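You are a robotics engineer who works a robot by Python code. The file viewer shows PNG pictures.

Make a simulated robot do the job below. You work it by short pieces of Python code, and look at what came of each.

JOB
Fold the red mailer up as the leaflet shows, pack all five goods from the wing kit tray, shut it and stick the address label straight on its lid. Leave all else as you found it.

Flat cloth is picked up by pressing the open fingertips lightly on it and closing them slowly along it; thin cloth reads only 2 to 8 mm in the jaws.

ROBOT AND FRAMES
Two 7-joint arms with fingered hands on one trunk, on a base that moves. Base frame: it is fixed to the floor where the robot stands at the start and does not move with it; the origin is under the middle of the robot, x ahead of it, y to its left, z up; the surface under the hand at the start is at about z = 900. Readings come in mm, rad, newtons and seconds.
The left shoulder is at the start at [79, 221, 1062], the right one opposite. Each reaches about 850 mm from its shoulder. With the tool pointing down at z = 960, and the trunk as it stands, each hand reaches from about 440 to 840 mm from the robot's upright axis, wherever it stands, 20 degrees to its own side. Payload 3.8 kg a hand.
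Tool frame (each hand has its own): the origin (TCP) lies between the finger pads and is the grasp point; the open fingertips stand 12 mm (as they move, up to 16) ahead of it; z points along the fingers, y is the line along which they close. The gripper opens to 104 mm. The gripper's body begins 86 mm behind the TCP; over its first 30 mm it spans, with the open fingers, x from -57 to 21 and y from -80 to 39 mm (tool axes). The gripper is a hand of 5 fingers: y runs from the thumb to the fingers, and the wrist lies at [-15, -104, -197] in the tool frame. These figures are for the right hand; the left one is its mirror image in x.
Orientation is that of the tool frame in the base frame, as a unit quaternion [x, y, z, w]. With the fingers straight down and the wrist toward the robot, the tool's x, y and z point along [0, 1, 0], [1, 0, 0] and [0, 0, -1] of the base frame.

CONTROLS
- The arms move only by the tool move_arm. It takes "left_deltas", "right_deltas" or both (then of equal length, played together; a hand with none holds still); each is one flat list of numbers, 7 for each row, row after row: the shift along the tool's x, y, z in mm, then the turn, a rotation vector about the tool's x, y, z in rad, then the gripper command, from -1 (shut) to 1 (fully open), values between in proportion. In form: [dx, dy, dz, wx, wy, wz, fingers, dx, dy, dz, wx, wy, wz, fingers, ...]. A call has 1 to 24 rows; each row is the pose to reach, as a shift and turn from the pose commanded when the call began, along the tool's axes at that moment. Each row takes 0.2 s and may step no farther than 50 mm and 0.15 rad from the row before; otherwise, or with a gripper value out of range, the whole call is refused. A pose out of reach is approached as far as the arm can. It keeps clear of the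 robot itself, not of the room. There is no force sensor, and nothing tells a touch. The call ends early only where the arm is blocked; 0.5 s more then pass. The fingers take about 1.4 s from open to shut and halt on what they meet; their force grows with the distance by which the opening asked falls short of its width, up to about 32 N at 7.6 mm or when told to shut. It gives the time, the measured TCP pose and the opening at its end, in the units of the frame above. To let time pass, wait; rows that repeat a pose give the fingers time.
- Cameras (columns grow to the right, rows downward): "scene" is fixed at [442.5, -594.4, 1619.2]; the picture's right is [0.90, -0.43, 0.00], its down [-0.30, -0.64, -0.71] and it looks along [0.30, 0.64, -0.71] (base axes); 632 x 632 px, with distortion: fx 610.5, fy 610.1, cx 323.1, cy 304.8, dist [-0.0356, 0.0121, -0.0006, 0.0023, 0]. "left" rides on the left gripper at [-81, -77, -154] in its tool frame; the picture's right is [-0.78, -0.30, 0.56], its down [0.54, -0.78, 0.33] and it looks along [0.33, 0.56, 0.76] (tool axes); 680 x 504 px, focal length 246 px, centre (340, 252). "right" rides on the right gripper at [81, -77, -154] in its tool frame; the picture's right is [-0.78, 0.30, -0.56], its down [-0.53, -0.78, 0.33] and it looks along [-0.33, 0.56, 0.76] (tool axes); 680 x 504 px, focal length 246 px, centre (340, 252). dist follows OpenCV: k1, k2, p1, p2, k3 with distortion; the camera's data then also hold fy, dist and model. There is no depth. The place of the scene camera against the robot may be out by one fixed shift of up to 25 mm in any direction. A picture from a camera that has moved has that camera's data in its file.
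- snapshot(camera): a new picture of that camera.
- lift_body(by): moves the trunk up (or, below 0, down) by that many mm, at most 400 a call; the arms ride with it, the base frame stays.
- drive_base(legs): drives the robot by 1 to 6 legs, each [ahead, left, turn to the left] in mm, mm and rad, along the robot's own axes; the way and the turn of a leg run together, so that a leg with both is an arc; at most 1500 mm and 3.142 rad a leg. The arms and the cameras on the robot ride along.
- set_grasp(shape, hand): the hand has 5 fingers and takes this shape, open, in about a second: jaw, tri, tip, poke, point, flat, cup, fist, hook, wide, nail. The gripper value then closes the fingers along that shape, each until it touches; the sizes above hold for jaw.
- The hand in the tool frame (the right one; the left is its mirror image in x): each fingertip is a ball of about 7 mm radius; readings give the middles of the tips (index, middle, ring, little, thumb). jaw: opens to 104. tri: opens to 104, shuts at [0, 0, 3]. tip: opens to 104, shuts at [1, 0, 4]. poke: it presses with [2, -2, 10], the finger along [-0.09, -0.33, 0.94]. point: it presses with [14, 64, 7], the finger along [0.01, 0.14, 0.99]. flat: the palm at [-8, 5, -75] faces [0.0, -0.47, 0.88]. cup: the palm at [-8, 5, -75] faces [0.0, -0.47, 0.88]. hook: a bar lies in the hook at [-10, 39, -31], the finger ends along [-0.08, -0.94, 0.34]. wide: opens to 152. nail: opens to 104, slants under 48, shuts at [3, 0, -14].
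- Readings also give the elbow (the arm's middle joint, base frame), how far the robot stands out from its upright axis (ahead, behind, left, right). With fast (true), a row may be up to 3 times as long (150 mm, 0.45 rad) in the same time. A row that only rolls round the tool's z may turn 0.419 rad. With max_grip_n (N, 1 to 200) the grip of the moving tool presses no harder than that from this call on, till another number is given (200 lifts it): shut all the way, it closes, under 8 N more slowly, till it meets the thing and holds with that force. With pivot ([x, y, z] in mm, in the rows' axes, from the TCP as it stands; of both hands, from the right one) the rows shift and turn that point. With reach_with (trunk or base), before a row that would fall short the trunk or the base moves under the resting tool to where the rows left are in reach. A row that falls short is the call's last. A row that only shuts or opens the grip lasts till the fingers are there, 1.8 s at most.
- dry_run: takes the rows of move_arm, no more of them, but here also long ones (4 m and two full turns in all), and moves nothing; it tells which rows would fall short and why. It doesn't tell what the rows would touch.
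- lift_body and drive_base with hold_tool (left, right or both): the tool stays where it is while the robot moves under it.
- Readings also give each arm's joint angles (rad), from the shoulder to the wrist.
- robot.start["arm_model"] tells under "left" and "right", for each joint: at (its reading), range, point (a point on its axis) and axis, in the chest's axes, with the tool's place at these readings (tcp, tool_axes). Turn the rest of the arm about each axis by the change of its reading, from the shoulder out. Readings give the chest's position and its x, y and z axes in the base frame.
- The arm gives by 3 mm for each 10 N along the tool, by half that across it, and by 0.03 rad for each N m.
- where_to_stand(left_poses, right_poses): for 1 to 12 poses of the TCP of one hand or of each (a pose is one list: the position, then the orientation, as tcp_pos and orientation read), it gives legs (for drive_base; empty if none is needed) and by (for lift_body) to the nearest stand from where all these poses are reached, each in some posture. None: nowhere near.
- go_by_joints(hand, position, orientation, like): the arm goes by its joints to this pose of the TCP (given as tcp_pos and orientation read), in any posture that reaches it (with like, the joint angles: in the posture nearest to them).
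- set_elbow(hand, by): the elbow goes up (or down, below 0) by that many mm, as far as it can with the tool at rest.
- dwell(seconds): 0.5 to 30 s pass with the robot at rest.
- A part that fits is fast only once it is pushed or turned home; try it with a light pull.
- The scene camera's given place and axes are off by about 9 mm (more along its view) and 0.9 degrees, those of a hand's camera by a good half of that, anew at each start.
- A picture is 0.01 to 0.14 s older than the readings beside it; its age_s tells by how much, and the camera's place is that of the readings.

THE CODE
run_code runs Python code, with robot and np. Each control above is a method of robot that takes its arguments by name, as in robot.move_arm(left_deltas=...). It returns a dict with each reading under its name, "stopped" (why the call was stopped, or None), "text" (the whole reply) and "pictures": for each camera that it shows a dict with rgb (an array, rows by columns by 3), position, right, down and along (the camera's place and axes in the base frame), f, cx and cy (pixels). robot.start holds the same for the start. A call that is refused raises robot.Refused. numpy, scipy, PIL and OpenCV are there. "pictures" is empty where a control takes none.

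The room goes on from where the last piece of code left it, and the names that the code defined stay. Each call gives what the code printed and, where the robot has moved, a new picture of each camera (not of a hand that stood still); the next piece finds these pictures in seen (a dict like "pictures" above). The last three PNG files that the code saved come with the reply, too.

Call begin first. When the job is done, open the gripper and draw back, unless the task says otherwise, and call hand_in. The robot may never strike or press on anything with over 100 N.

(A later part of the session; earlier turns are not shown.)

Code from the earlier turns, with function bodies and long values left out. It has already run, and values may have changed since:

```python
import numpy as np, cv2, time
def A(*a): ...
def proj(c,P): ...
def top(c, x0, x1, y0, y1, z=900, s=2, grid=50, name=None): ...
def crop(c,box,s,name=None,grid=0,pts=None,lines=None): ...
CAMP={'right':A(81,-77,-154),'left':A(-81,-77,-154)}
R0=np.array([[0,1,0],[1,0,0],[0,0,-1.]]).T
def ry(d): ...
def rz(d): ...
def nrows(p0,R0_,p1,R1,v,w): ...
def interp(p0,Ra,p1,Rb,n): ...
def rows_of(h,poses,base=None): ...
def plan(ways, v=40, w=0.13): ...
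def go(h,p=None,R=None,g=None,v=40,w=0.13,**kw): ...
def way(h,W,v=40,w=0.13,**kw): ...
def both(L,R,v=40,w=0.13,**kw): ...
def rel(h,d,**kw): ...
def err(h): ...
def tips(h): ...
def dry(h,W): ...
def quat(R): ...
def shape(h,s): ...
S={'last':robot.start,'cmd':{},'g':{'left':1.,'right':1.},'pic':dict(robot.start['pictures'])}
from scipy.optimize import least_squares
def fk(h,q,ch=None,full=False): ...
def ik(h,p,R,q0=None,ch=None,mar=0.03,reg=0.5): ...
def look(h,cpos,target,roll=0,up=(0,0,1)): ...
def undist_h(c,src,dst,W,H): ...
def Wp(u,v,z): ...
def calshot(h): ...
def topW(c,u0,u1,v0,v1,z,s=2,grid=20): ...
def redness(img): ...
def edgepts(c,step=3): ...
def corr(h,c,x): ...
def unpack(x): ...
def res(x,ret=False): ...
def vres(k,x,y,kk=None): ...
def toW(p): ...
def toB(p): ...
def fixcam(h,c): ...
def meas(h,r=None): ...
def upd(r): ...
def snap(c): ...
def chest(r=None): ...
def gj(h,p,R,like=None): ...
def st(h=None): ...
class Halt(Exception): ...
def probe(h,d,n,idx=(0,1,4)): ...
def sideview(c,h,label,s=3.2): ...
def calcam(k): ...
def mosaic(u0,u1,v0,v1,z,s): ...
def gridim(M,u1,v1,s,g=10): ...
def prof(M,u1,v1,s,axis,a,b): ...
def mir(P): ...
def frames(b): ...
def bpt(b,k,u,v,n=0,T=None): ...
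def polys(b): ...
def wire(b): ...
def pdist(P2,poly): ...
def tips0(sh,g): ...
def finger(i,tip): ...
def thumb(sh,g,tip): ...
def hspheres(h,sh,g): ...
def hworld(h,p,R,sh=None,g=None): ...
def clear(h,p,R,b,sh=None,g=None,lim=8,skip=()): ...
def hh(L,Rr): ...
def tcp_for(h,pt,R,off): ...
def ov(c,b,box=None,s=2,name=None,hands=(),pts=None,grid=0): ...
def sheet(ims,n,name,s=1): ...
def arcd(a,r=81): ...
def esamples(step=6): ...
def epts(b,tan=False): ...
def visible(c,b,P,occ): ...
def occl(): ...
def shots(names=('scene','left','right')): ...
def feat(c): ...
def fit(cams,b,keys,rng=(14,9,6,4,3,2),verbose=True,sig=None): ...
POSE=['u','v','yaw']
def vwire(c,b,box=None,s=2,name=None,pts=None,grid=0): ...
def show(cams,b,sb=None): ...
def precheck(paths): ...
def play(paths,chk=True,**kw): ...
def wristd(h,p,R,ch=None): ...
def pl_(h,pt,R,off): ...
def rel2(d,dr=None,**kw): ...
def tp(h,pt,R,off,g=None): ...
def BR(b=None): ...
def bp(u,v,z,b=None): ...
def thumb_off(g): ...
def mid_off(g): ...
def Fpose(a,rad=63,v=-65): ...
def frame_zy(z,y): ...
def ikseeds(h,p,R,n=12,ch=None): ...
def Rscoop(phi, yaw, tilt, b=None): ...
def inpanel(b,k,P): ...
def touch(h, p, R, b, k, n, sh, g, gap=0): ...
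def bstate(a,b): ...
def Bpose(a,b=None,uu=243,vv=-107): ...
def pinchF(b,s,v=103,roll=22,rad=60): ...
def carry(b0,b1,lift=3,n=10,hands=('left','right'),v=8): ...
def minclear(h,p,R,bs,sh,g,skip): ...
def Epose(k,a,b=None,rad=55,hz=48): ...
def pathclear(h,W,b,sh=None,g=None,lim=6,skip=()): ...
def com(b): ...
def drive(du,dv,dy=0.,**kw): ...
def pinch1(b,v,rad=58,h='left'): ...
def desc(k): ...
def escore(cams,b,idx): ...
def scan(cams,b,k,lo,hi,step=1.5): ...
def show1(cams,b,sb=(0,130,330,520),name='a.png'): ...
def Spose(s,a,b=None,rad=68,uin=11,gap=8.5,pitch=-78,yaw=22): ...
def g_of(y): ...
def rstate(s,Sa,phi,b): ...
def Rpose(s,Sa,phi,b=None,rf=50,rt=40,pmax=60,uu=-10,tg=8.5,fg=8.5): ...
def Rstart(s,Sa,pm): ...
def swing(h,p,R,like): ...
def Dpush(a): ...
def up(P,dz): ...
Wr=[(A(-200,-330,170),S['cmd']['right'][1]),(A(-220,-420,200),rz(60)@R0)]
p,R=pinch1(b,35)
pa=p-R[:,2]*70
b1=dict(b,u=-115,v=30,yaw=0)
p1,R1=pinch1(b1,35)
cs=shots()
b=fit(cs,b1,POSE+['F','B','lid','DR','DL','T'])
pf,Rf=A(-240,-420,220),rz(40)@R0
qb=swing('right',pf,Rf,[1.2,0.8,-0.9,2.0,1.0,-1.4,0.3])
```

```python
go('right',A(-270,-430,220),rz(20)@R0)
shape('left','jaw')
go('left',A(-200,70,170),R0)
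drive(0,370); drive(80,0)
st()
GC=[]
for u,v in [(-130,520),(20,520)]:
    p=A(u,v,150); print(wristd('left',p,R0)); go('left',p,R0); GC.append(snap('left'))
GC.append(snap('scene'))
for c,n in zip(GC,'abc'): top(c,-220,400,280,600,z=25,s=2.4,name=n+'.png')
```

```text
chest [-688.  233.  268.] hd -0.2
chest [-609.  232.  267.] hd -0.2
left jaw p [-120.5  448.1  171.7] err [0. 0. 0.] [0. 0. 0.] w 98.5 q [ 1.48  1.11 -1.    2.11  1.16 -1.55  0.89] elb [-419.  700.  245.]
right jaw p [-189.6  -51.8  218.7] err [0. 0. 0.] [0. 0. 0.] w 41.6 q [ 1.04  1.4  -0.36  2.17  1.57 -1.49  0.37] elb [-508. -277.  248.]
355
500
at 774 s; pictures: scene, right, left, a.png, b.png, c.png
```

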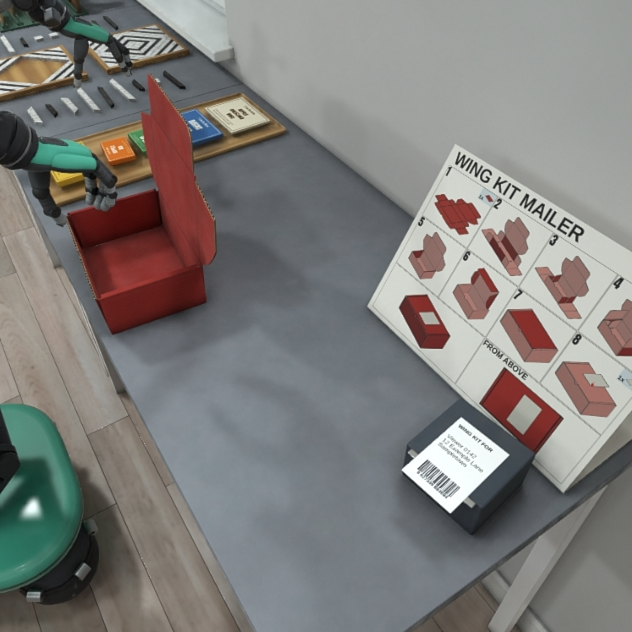

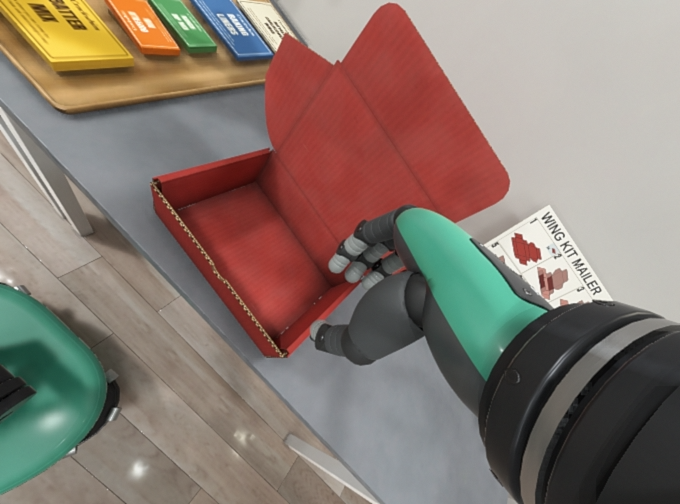

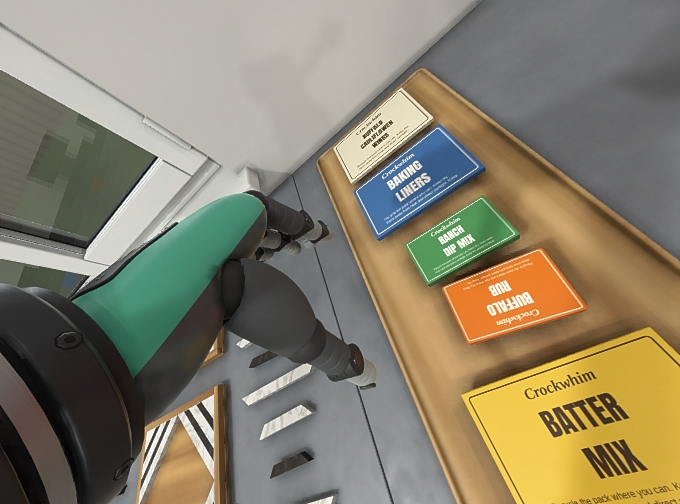

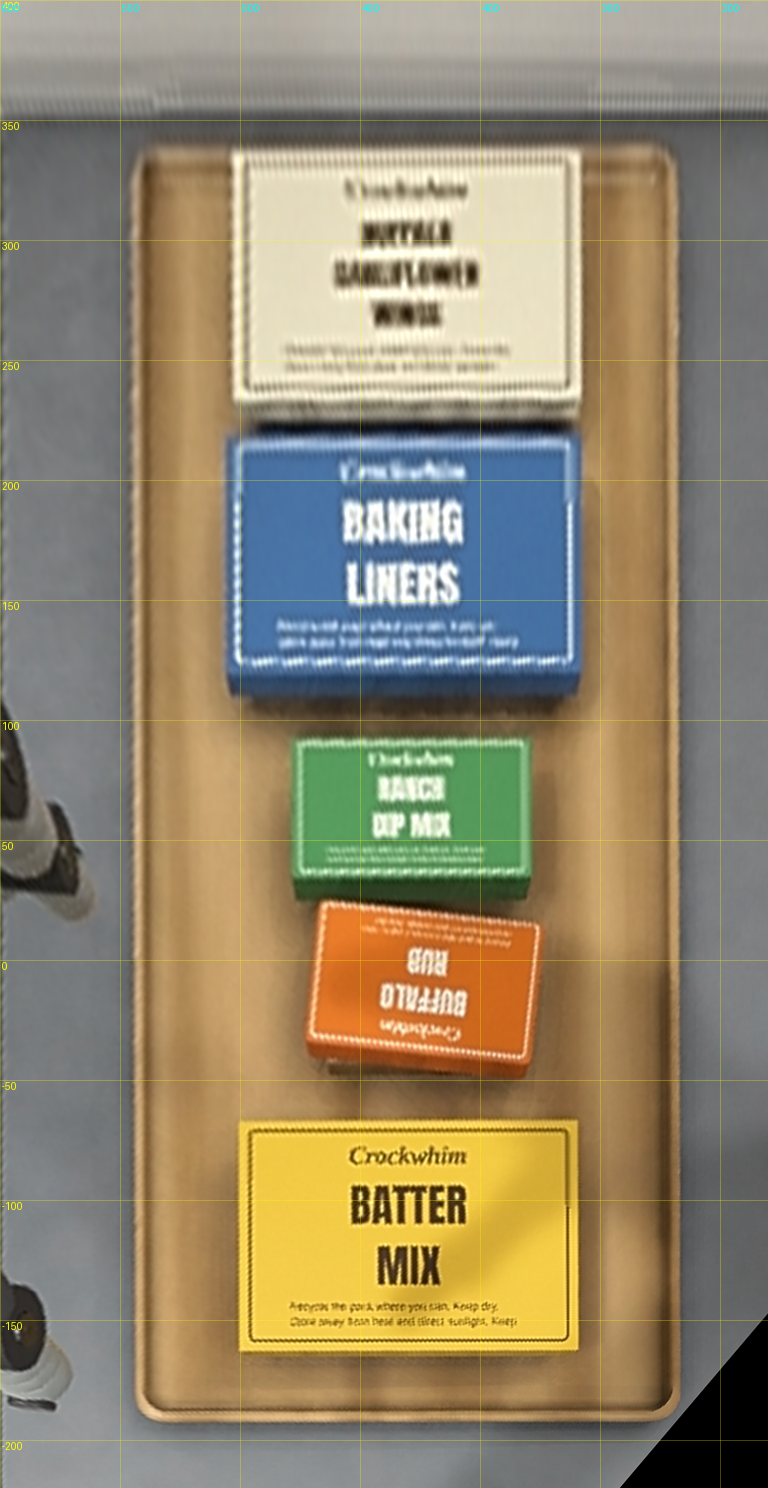

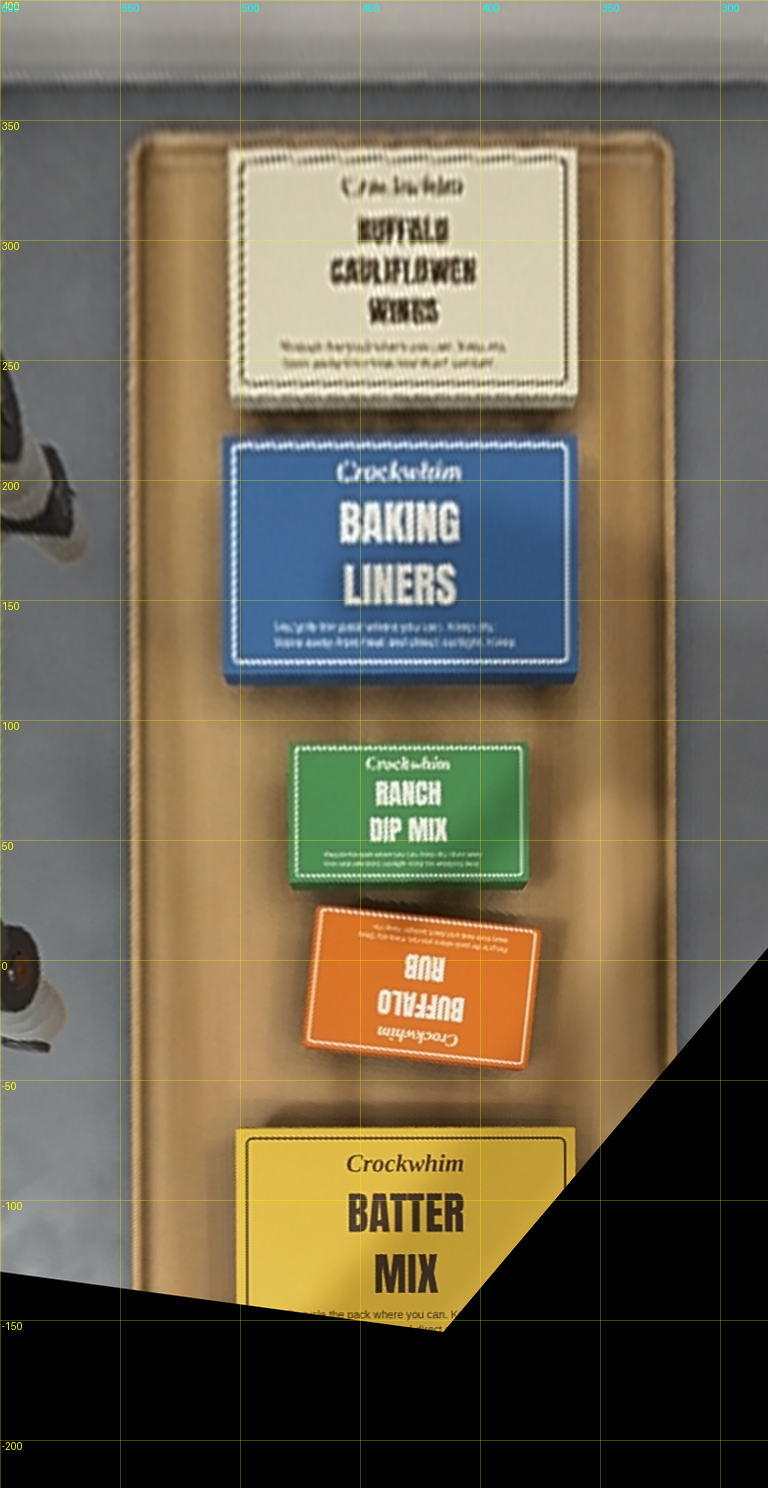

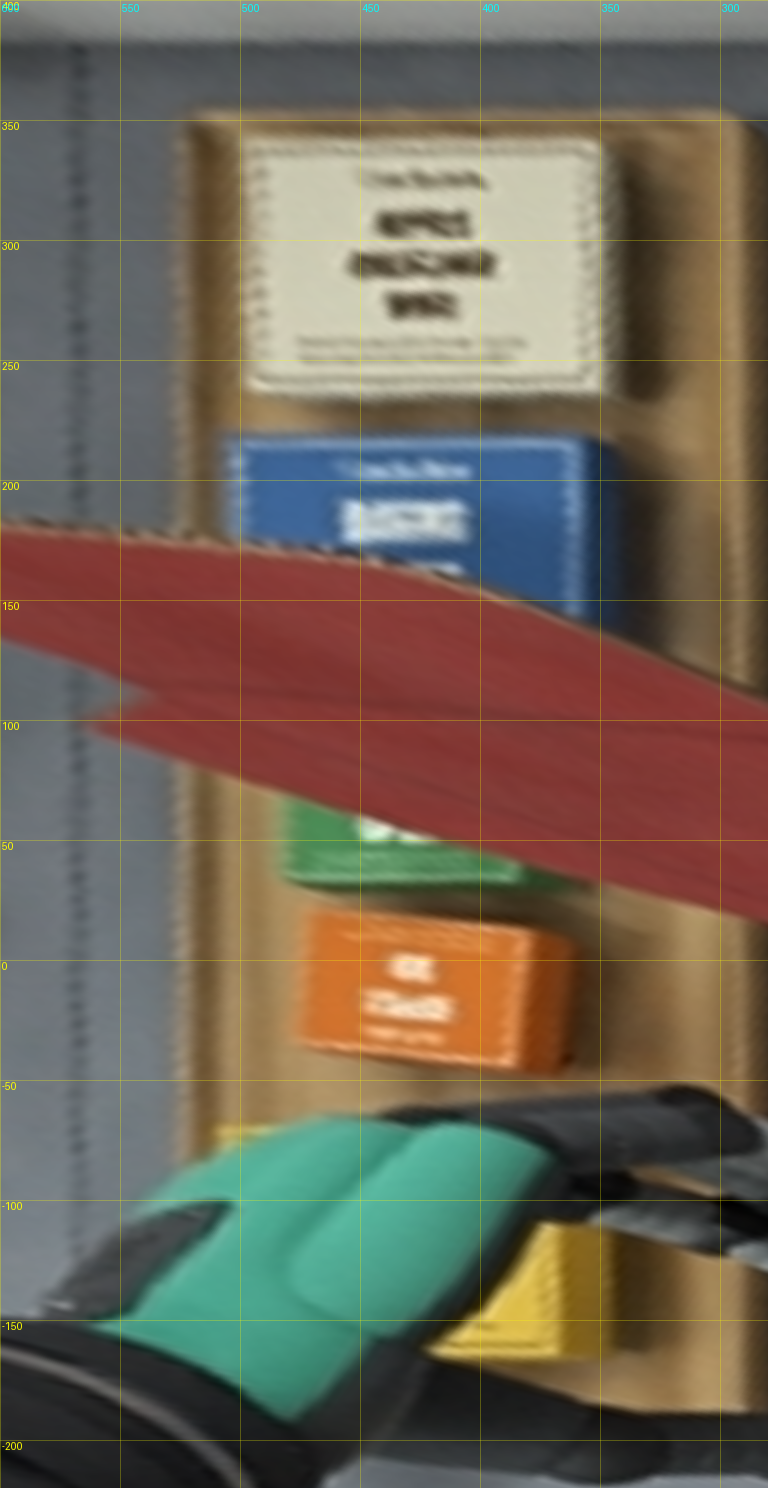

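```python
GC.append(snap('right'))
pL,RL=A(-20,270,120),rz(50)@ry(-25)@R0
print(wristd('left',pL,RL),clear('left',pL,RL,b,'jaw',1,lim=40),hh((pL,RL,'jaw',1),(*meas('right'),'jaw',-0.2)),(pL+RL@CAMP['left']).round(0))
G={'yellow':dict(u=-115.5,v=430,a=0,du=95,dv=140,z1=30,z0=13),'orange':dict(u=-11,v=423.5,a=-5.5,du=60,dv=95,z1=26.5,z0=13),'green':dict(u=61.5,v=429.5,a=0,du=59,dv=99,z1=27,z0=13),'blue':dict(u=169,v=433,a=0,du=100,dv=146,z1=25,z0=13),'cream':dict(u=286.5,v=431.5,a=0,du=104,dv=145,z1=20,z0=13)}
def gcorn(g,z):
    return np.array([A(g['u'],g['v'],z)+rz(g['a'])@A(su*g['du']/2,sv*g['dv']/2,0) for su,sv in [(-1,-1),(1,-1),(1,1),(-1,1)]])
def gwire(g):
    T=gcorn(g,g['z1']); B=gcorn(g,g['z0']); L=[]
    for i in range(4): L+=[np.linspace(T[i],T[(i+1)%4],5),np.linspace(B[i],B[(i+1)%4],5),np.linspace(T[i],B[i],2)]
    return L
GW=lambda: sum([gwire(g) for g in G.values()],[])
crop(GC[3],(0,0,300,120),6,'a.png')
crop(GC[0],(330,30,680,330),5,'b.png')
```

```text
525 {'lid': ('cam', 16.7), 'T': ('cam', 21.3), 'DL': ('cam', 20.0)} (118.2, 'wrist', 'idx1') [-42. 113. 226.]
at 774 s; pictures: a.png, b.png
```

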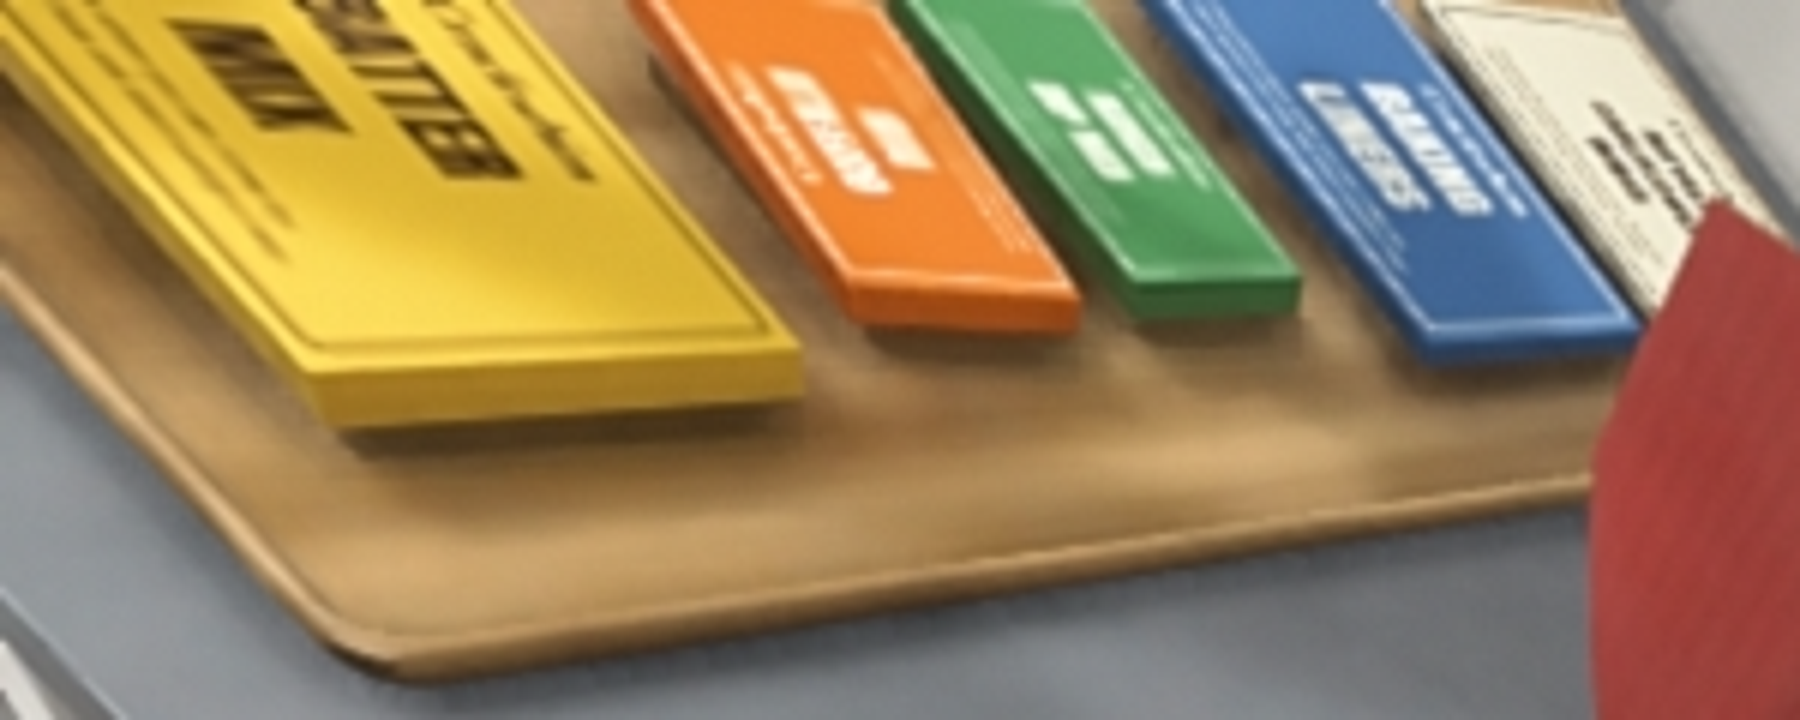

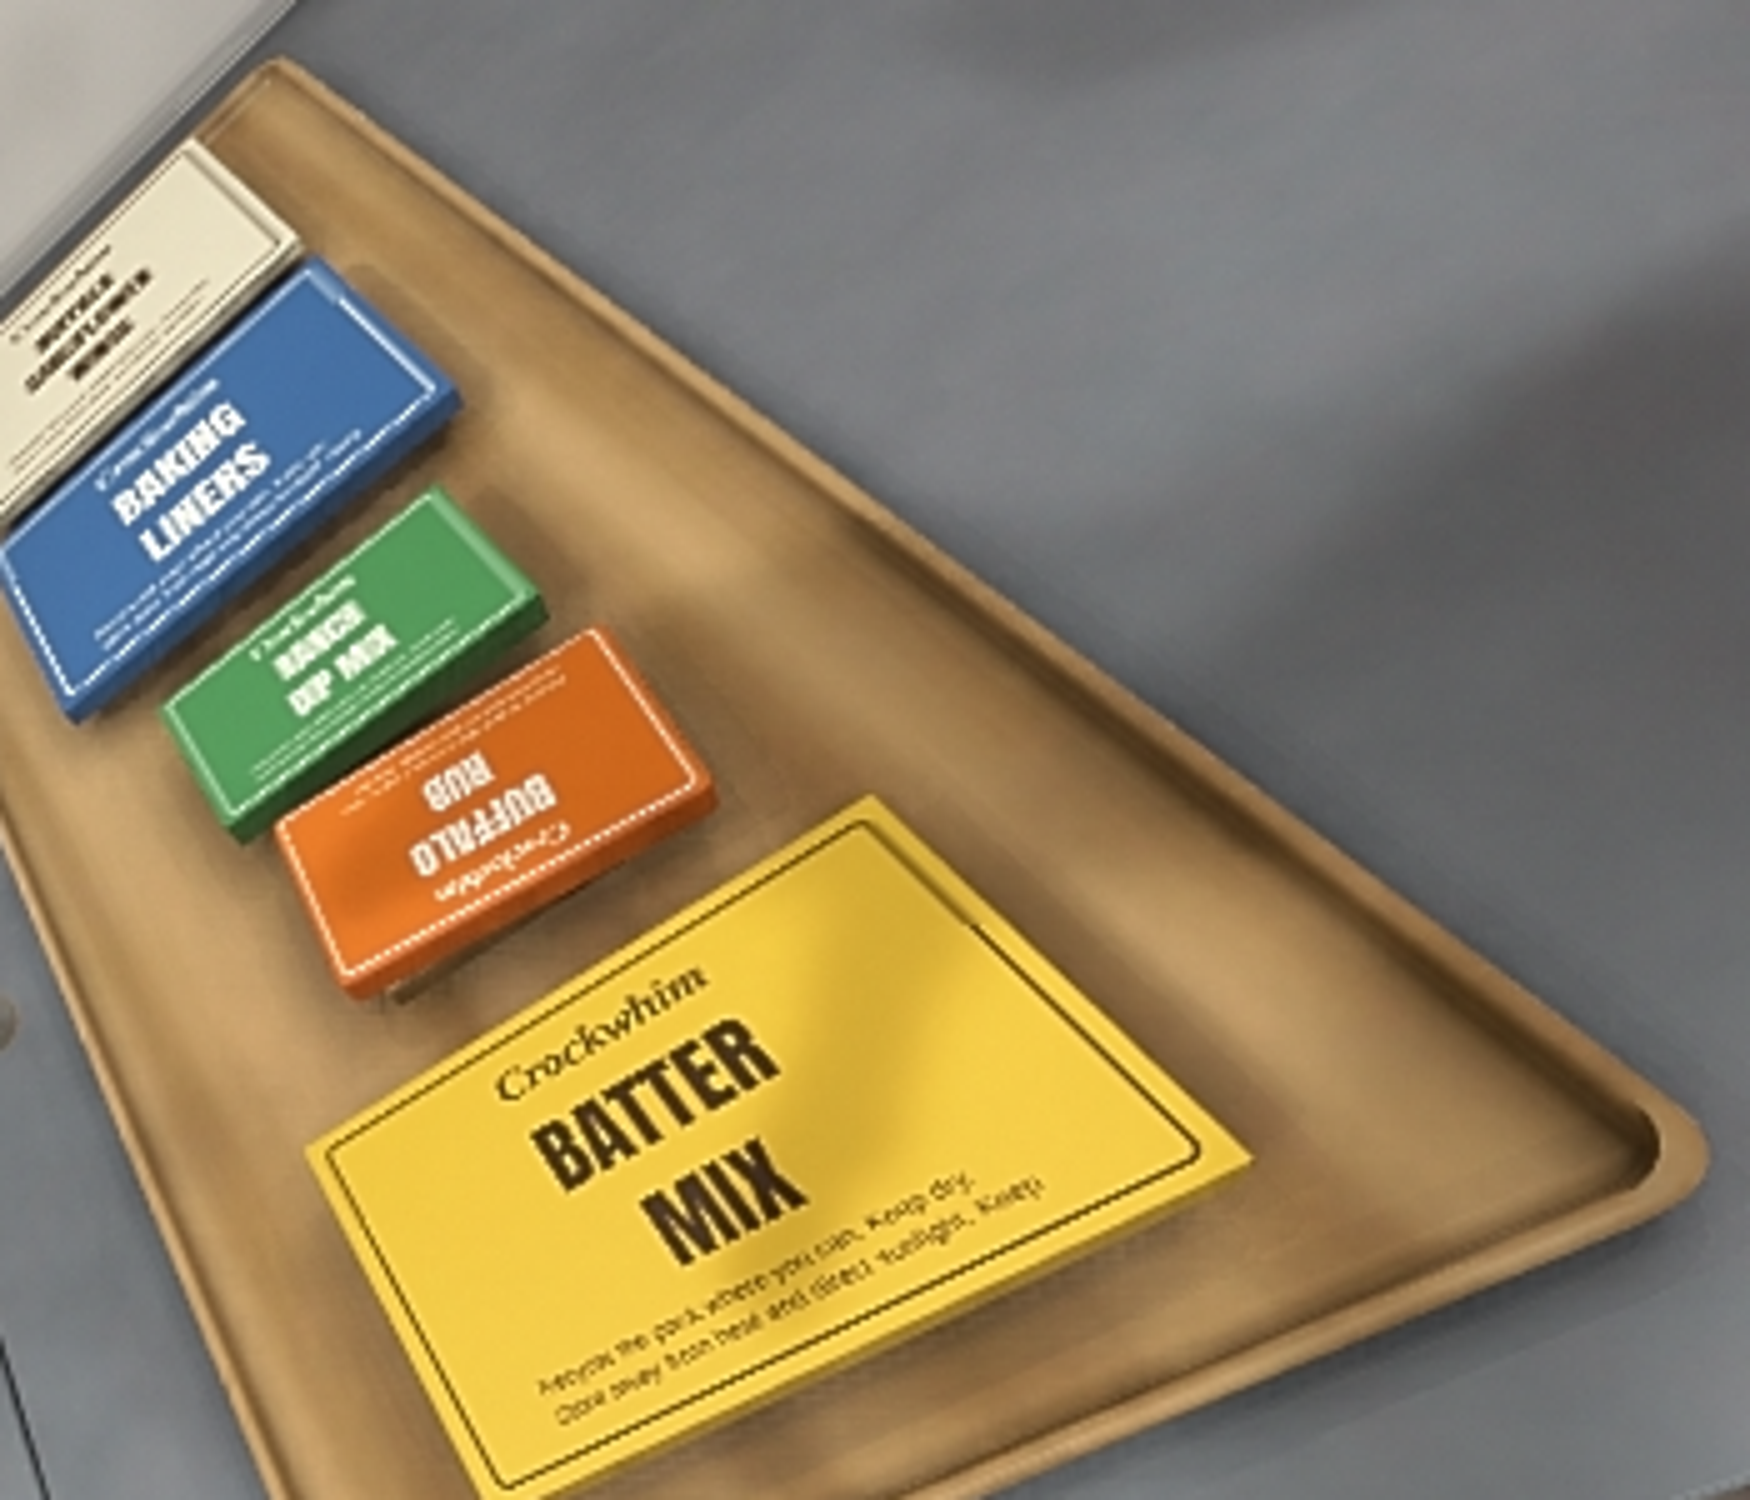

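```python
src='''
def gmask(c,name):
    hsv=cv2.cvtColor(cv2.GaussianBlur(c['rgb'],(0,0),0.6),cv2.COLOR_RGB2HSV).astype(float); H,Sa,V=hsv[...,0]*2,hsv[...,1]/255,hsv[...,2]/255
    return {'yellow':(H>41)&(H<62)&(Sa>0.62)&(V>0.35),'orange':(H>12)&(H<30)&(Sa>0.72)&(V>0.4),'green':(H>90)&(H<160)&(Sa>0.25),'blue':(H>195)&(H<230)&(Sa>0.35),'cream':(H>42)&(H<90)&(Sa<0.3)&(Sa>0.06)&(V>0.5)}[name]
def gcorn(g,z):
    return np.array([A(g['u'],g['v'],z)+rz(g['a'])@A(su*g['du']/2,sv*g['dv']/2,0) for su,sv in [(-1,-1),(1,-1),(1,1),(-1,1)]])
def gwire(g):
    T=gcorn(g,g['z1']); B=gcorn(g,g['z0']); L=[]
    for i in range(4): L+=[np.linspace(T[i],T[(i+1)%4],5),np.linspace(B[i],B[(i+1)%4],5),np.linspace(T[i],B[i],2)]
    return L
def ghull(c,g):
    q=proj(c,np.vstack([gcorn(g,g['z1']),gcorn(g,g['z0'])]))
    if not np.isfinite(q).all(): return None
    return q[cv2.convexHull(q.astype(np.float32),returnPoints=False)[:,0]]
def sdist(P,H):
    d=np.roll(H,-1,0)-H; e=P[:,None]-H; s=np.clip((e*d).sum(-1)/((d*d).sum(1)+1e-9),0,1); D=np.linalg.norm(e-s[...,None]*d,axis=-1).min(1)
    cr=d[:,0]*e[...,1]-d[:,1]*e[...,0]; ins=(cr>=0).all(1)|(cr<=0).all(1); return np.where(ins,-D,D)
def gfit(cams,name,g,keys,tol=8):
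    g=dict(g); obs=[]
    for c in cams:
        H=ghull(c,g)
        if H is None: continue
        m=gmask(c,name).astype(np.uint8); roi=np.zeros_like(m); cv2.fillConvexPoly(roi,H.round().astype(np.int32),1); roi=cv2.dilate(roi,np.ones((2*tol+1,)*2,np.uint8))
        m=cv2.morphologyEx(m*roi,cv2.MORPH_CLOSE,np.ones((5,5),np.uint8)); m=cv2.morphologyEx(m,cv2.MORPH_OPEN,np.ones((2,2),np.uint8),anchor=(0,0)) if 0 else m
        cn,_=cv2.findContours(m,cv2.RETR_EXTERNAL,cv2.CHAIN_APPROX_NONE)
        if not cn: continue
        P=max(cn,key=cv2.contourArea)[:,0].astype(float); P=P[(P[:,0]>1)&(P[:,1]>1)&(P[:,0]<m.shape[1]-2)&(P[:,1]<m.shape[0]-2)]
        if len(P)<20: continue
        P=P[np.abs(sdist(P,H))<tol]
        if len(P)>20: obs.append((c,P))
    x0=np.array([g[k] for k in keys],float)
    def f(x):
        gg=dict(g,**dict(zip(keys,x))); return np.r_[np.concatenate([sdist(P,ghull(c,gg))+0.4 for c,P in obs]),0.15*(x-x0)]
    s=least_squares(f,x0,loss='cauchy',f_scale=0.8,diff_step=None,x_scale=1.0); g.update({k:float(x) for k,x in zip(keys,s.x)})
    print(name,{k:round(v,1) for k,v in g.items()},'views',len(obs),'med %.2f'%np.median(np.abs(s.fun))); return g
'''
open('lib10.py','w').write(src); exec(compile(src,'lib10.py','exec'))
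cs0=fixcam('scene',robot.start['pictures']['scene'])
for n in G: G[n]=gfit(GC+[cs0],n,G[n],['u','v','a','du','dv','z1','z0'],tol=6)
sheet([crop(cs0,(30,80,290,210),4),crop(GC[2],(30,80,290,210),4),crop(cs0,(30,80,290,210),4,lines=GW()),crop(GC[3],(20,0,280,130),4,lines=GW())],2,'a.png')
crop(GC[0],(310,30,620,330),5,'b.png',lines=GW())
```

```text
Traceback (most recent call last):
  File "code132", line 39, in <module>
    for n in G: G[n]=gfit(GC+[cs0],n,G[n],['u','v','a','du','dv','z1','z0'],tol=6)
                     ~~~~^^^^^^^^^^^^^^^^^^^^^^^^^^^^^^^^^^^^^^^^^^^^^^^^^^^^^^^^^
numpy.exceptions.AxisError: axis 0 is out of bounds for array of dimension 0
at 774 s; pictures: none, as the robot has not moved
```

```python
import traceback
try: gfit(GC+[cs0],'yellow',G['yellow'],['u','v','a','du','dv','z1','z0'],tol=6)
except Exception: print(traceback.format_exc())
print(cv2.__version__, ghull(GC[0],G['yellow']))
```

```text
Traceback (most recent call last):
  File "code133", line 2, in <module>
    try: gfit(GC+[cs0],'yellow',G['yellow'],['u','v','a','du','dv','z1','z0'],tol=6)
         ~~~~^^^^^^^^^^^^^^^^^^^^^^^^^^^^^^^^^^^^^^^^^^^^^^^^^^^^^^^^^^^^^^^^^^^^^^^
  File "lib10.py", line 34, in gfit
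    s=least_squares(f,x0,loss='cauchy',f_scale=0.8,diff_step=None,x_scale=1.0); g.update({k:float(x) for k,x in zip(keys,s.x)})
  File "lib10.py", line 33, in f
    gg=dict(g,**dict(zip(keys,x))); return np.r_[np.concatenate([sdist(P,ghull(c,gg))+0.4 for c,P in obs]),0.15*(x-x0)]
                                                                 ~~~~~^^^^^^^^^^^^^^^
  File "lib10.py", line 16, in sdist
    d=np.roll(H,-1,0)-H; e=P[:,None]-H; s=np.clip((e*d).sum(-1)/((d*d).sum(1)+1e-9),0,1); D=np.linalg.norm(e-s[...,None]*d,axis=-1).min(1)
      ~~~~~~~^^^^^^^^
numpy.exceptions.AxisError: axis 0 is out of bounds for array of dimension 0

4.12.0 [[581.078 260.675]
 [577.597 266.62 ]
 [431.971 334.429]
 [427.234 333.146]
 [389.294 258.442]
 [503.878 186.92 ]]
at 774 s; pictures: none, as the robot has not moved
```

```python
src=src.replace("gg=dict(g,**dict(zip(keys,x))); return","gg=dict(g,**dict(zip(keys,x0+x))); return").replace("0.15*(x-x0)]","0.15*x]").replace("least_squares(f,x0,loss='cauchy',f_scale=0.8,diff_step=None,x_scale=1.0)","least_squares(f,x0*0,loss='cauchy',f_scale=0.8,bounds=(-25,25))").replace("zip(keys,s.x)","zip(keys,x0+s.x)")
open('lib10.py','w').write(src); exec(compile(src,'lib10.py','exec'))
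for n in G: G[n]=gfit(GC+[cs0],n,G[n],['u','v','a','du','dv','z1','z0'],tol=6)
sheet([crop(cs0,(30,80,290,210),4),crop(GC[2],(30,80,290,210),4),crop(cs0,(30,80,290,210),4,lines=GW()),crop(GC[3],(20,0,280,130),4,lines=GW())],2,'a.png')
crop(GC[0],(310,30,620,330),5,'b.png',lines=GW())
```

```text
yellow {'u': -116.3, 'v': 430.1, 'a': 0.1, 'du': 93.1, 'dv': 139.0, 'z1': 29.5, 'z0': 18.2} views 5 med 0.44
orange {'u': -12.9, 'v': 422.5, 'a': -6.1, 'du': 56.0, 'dv': 90.3, 'z1': 25.8, 'z0': 17.1} views 5 med 0.43
green {'u': 61.6, 'v': 429.6, 'a': 0.2, 'du': 55.4, 'dv': 98.9, 'z1': 25.9, 'z0': 17.5} views 5 med 0.31
blue {'u': 169.4, 'v': 432.7, 'a': 0.4, 'du': 95.2, 'dv': 147.9, 'z1': 21.3, 'z0': 16.9} views 5 med 0.35
cream {'u': 291.7, 'v': 431.8, 'a': 0.5, 'du': 104.0, 'dv': 143.9, 'z1': 18.8, 'z0': 18.2} views 5 med 0.39
at 774 s; pictures: b.png
```

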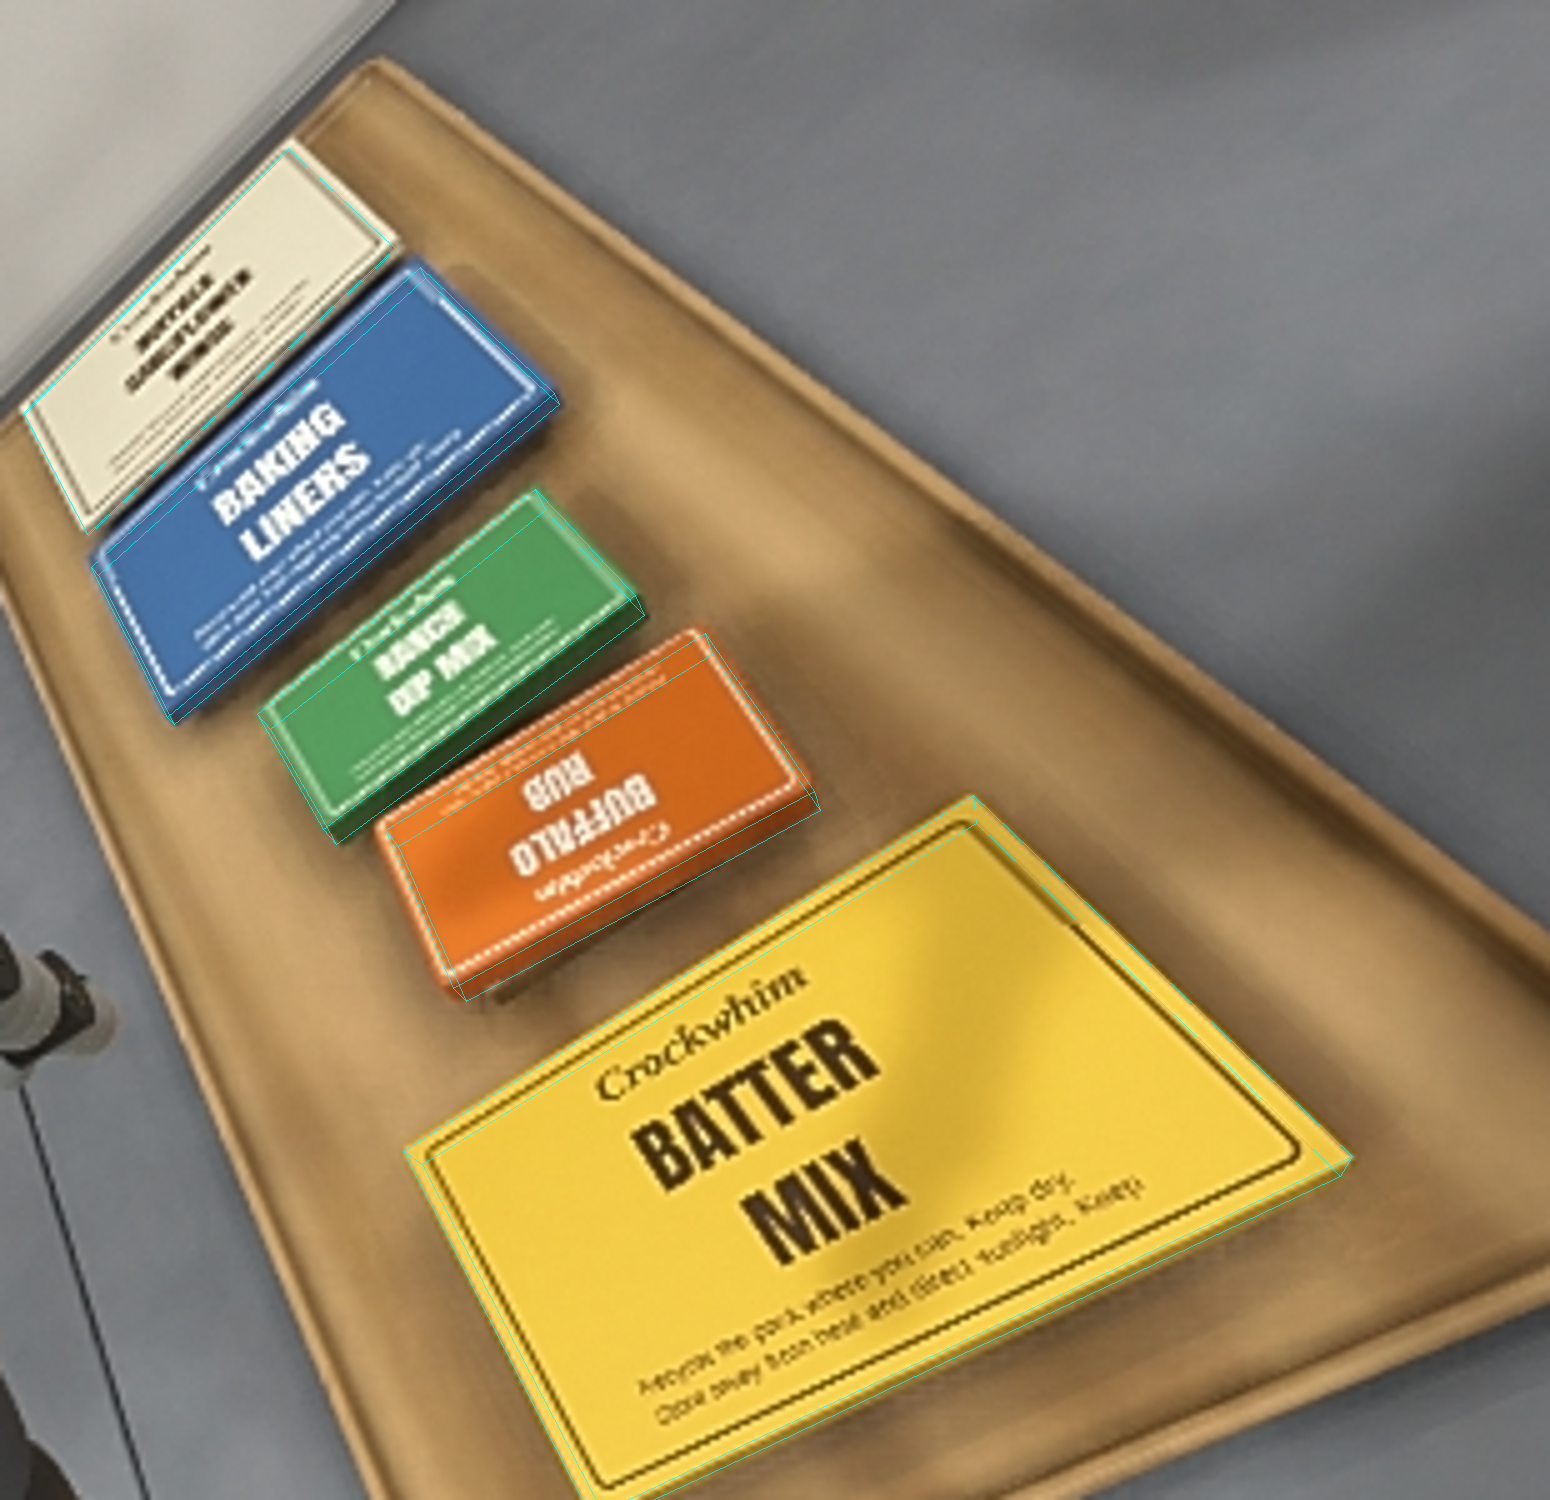

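```python
G['yellow'].update(du=94.5,dv=140,z1=30.5,z0=16.5); G['orange'].update(du=58,dv=93,z1=27.5,z0=16.5); G['green'].update(du=58,dv=99,z1=27.5,z0=16.5); G['blue'].update(du=99,dv=147,z1=24,z0=16.5,u=169); G['cream'].update(z1=21,z0=16.5,u=289.5)
go('left',A(-116,425,110),R0); shape('left','wide')
WT={}
for g in (1,0.7,0.5,0.3,0.1):
    go('left',g=g); robot.dwell(seconds=0.5); c=snap('left'); WT[g]=np.array(S['last']['left_fingertips']); print(g,S['last']['left_width'],WT[g].tolist())
go('left',g=0.5); c=snap('left'); crop(c,(0,0,680,504),2,'b.png',lines=GW())
sheet([crop(cs0,(30,80,290,210),4),crop(snap('scene'),(30,80,290,210),4)],1,'c.png')
```

```text
1 151.7 [[-5.9, 81.5, -14.4], [12.6, 82.7, -13.2], [27.9, 83.5, -16.5], [44.5, 75.4, -36.1], [-0.2, -83.1, -14.8]]
0.7 128.5 [[-5.9, 71.1, -4.3], [11.0, 72.2, -3.3], [27.0, 72.1, -7.5], [42.9, 69.3, -28.2], [0.3, -72.4, -6.0]]
0.5 113.5 [[-5.1, 63.6, 0.9], [11.0, 63.8, 2.1], [26.6, 63.6, -1.6], [43.3, 63.0, -22.7], [-0.6, -64.2, -2.6]]
0.3 98.0 [[-6.2, 55.1, 3.7], [11.1, 56.9, 4.5], [26.6, 57.0, 0.1], [43.3, 56.5, -18.1], [-0.4, -55.5, 3.4]]
0.1 87.7 [[-5.9, 47.7, 5.4], [10.9, 48.3, 3.9], [26.7, 48.5, -0.6], [43.3, 49.6, -14.8], [0.6, -49.4, 3.2]]
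at 786 s; pictures: scene, left, b.png, c.png
```

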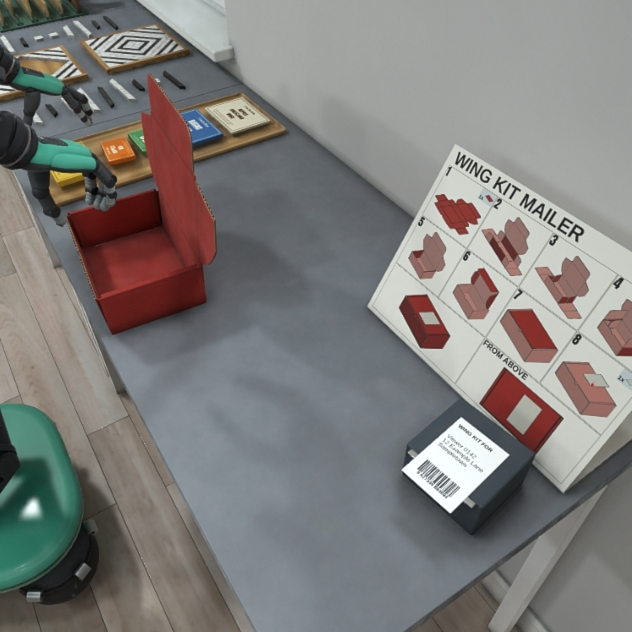

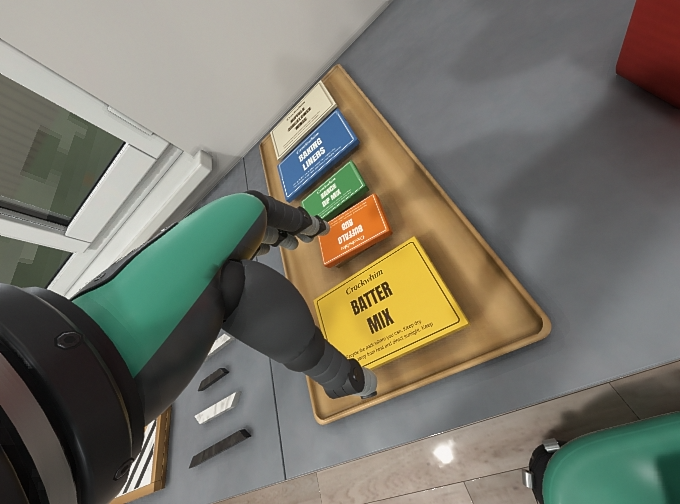

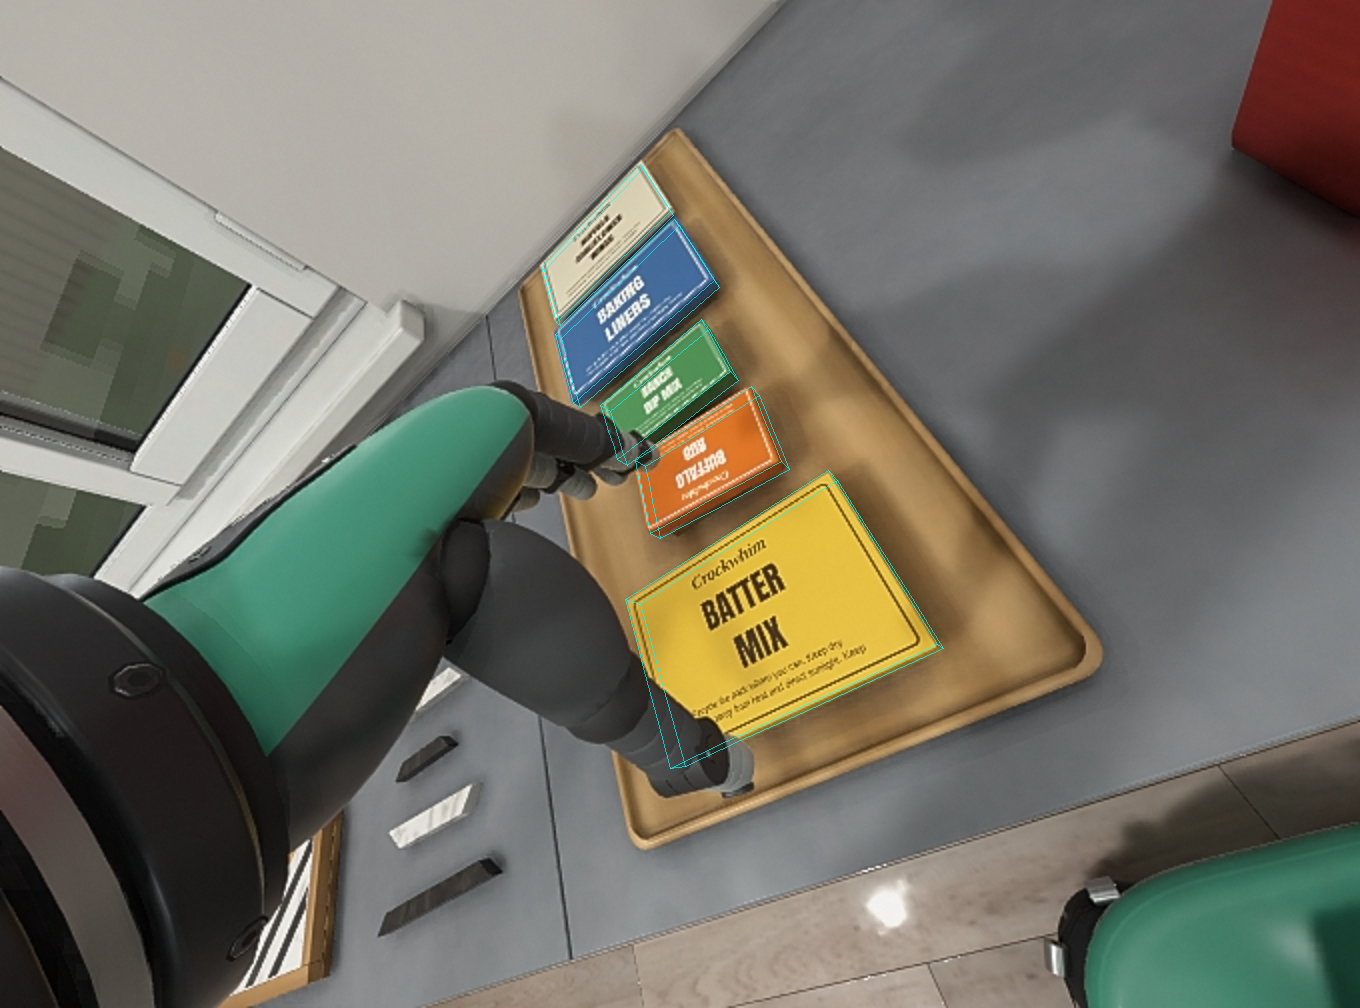

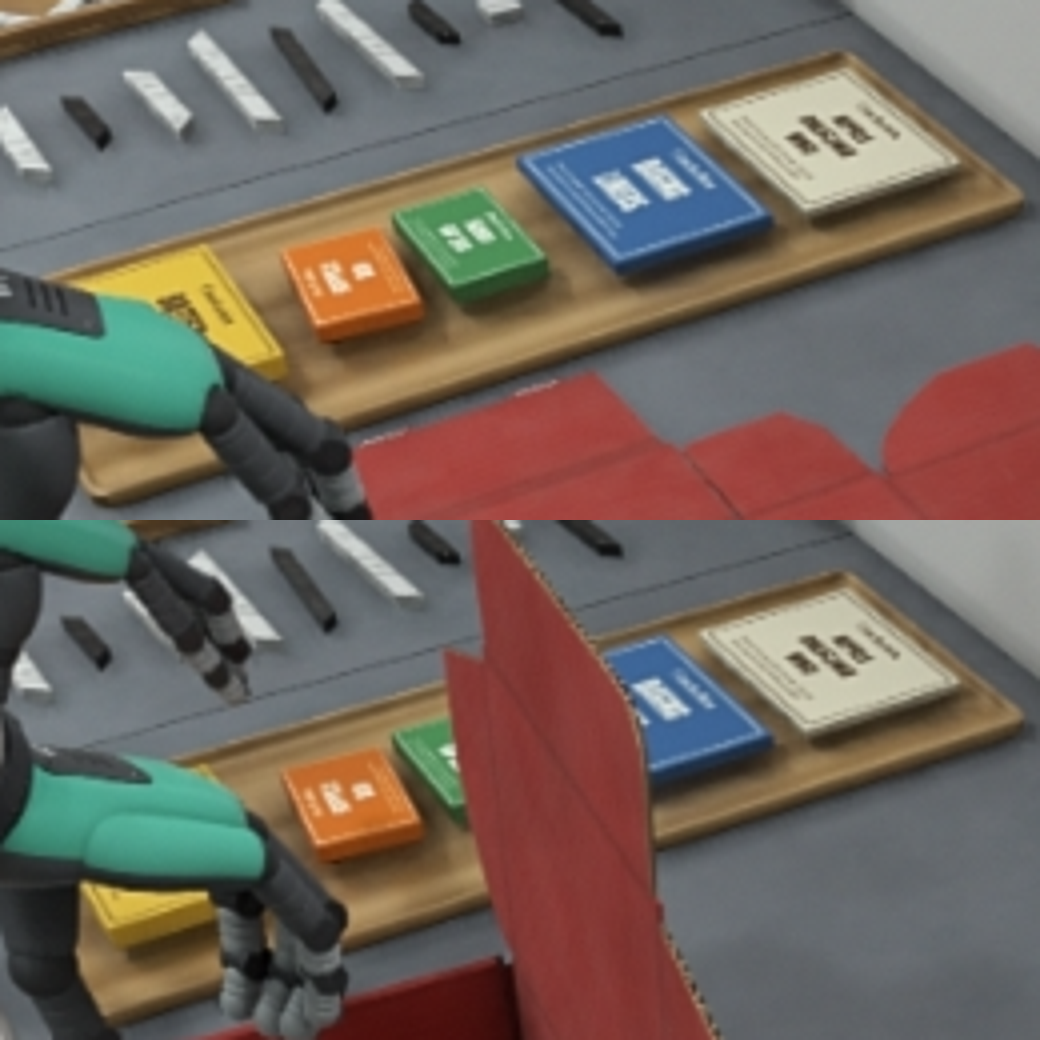

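```python
go('right',A(-390,-250,200),rz(45)@R0); st('right')
print({k:v for k,v in S['last'].items() if k.startswith(('robot','trunk','stands'))})
g=gfit([c,GC[0],GC[1],GC[3]],'yellow',G['yellow'],['u','v','a'],tol=6); G['yellow']=g
Rg=rz(g['a'])@R0; pg=A(g['u'],g['v']-3,27.5)
go('left',pg+A(0,0,25),Rg,0.42,v=25); go('left',pg,v=8); st('left')
c1=snap('left')
go('left',g=-1,max_grip_n=12); print(S['last']['left_width'],tips('left').round(1).tolist())
rel('left',(0,0,12),v=6); rel('left',(0,0,25),v=12); st('left')
c2=snap('left'); sheet([crop(c1,(250,130,560,440),3),crop(c2,(250,130,560,440),3)],2,'b.png')
```

```text
right jaw p [-394.5 -246.7  201.7] err [-4.5  3.3  1.7] [ 0.2 -0.4 -0. ] w 41.6 q [ 1.52  2.34 -1.11  2.    2.39 -1.49 -1.02] elb [-757. -216.  309.]
{'trunk travel left (down, up)': [-240.0, 217.0], 'robot x, y, heading': [-20.8, 430.1, 0.117], 'stands out': [577.0, 375.0, 538.0, 622.0]}
yellow {'u': -116.9, 'v': 430.3, 'a': 0.1, 'du': 94.5, 'dv': 140, 'z1': 30.5, 'z0': 16.5} views 4 med 0.84
left wide p [-118.4  426.3   26.8] err [-1.6 -1.  -0.7] [-0.1 -0.1 -0.1] w 105.4 q [ 1.18  1.09 -1.14  2.14  0.82 -1.31  1.04] elb [-426.  698.  198.]
98.7 [[-62.7, 420.4, 22.4], [-68.3, 437.4, 22.8], [-69.0, 454.3, 26.1], [-64.3, 468.9, 43.7], [-179.0, 426.2, 26.0]]
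left wide p [-117.   427.6   64.7] err [-0.1  0.3  0.2] [-0.1 -0.1 -0.1] w 90.7 q [ 1.29  1.1  -1.12  2.15  0.92 -1.38  1.01] elb [-424.  700.  211.]
at 793 s; pictures: scene, right, left, b.png
```

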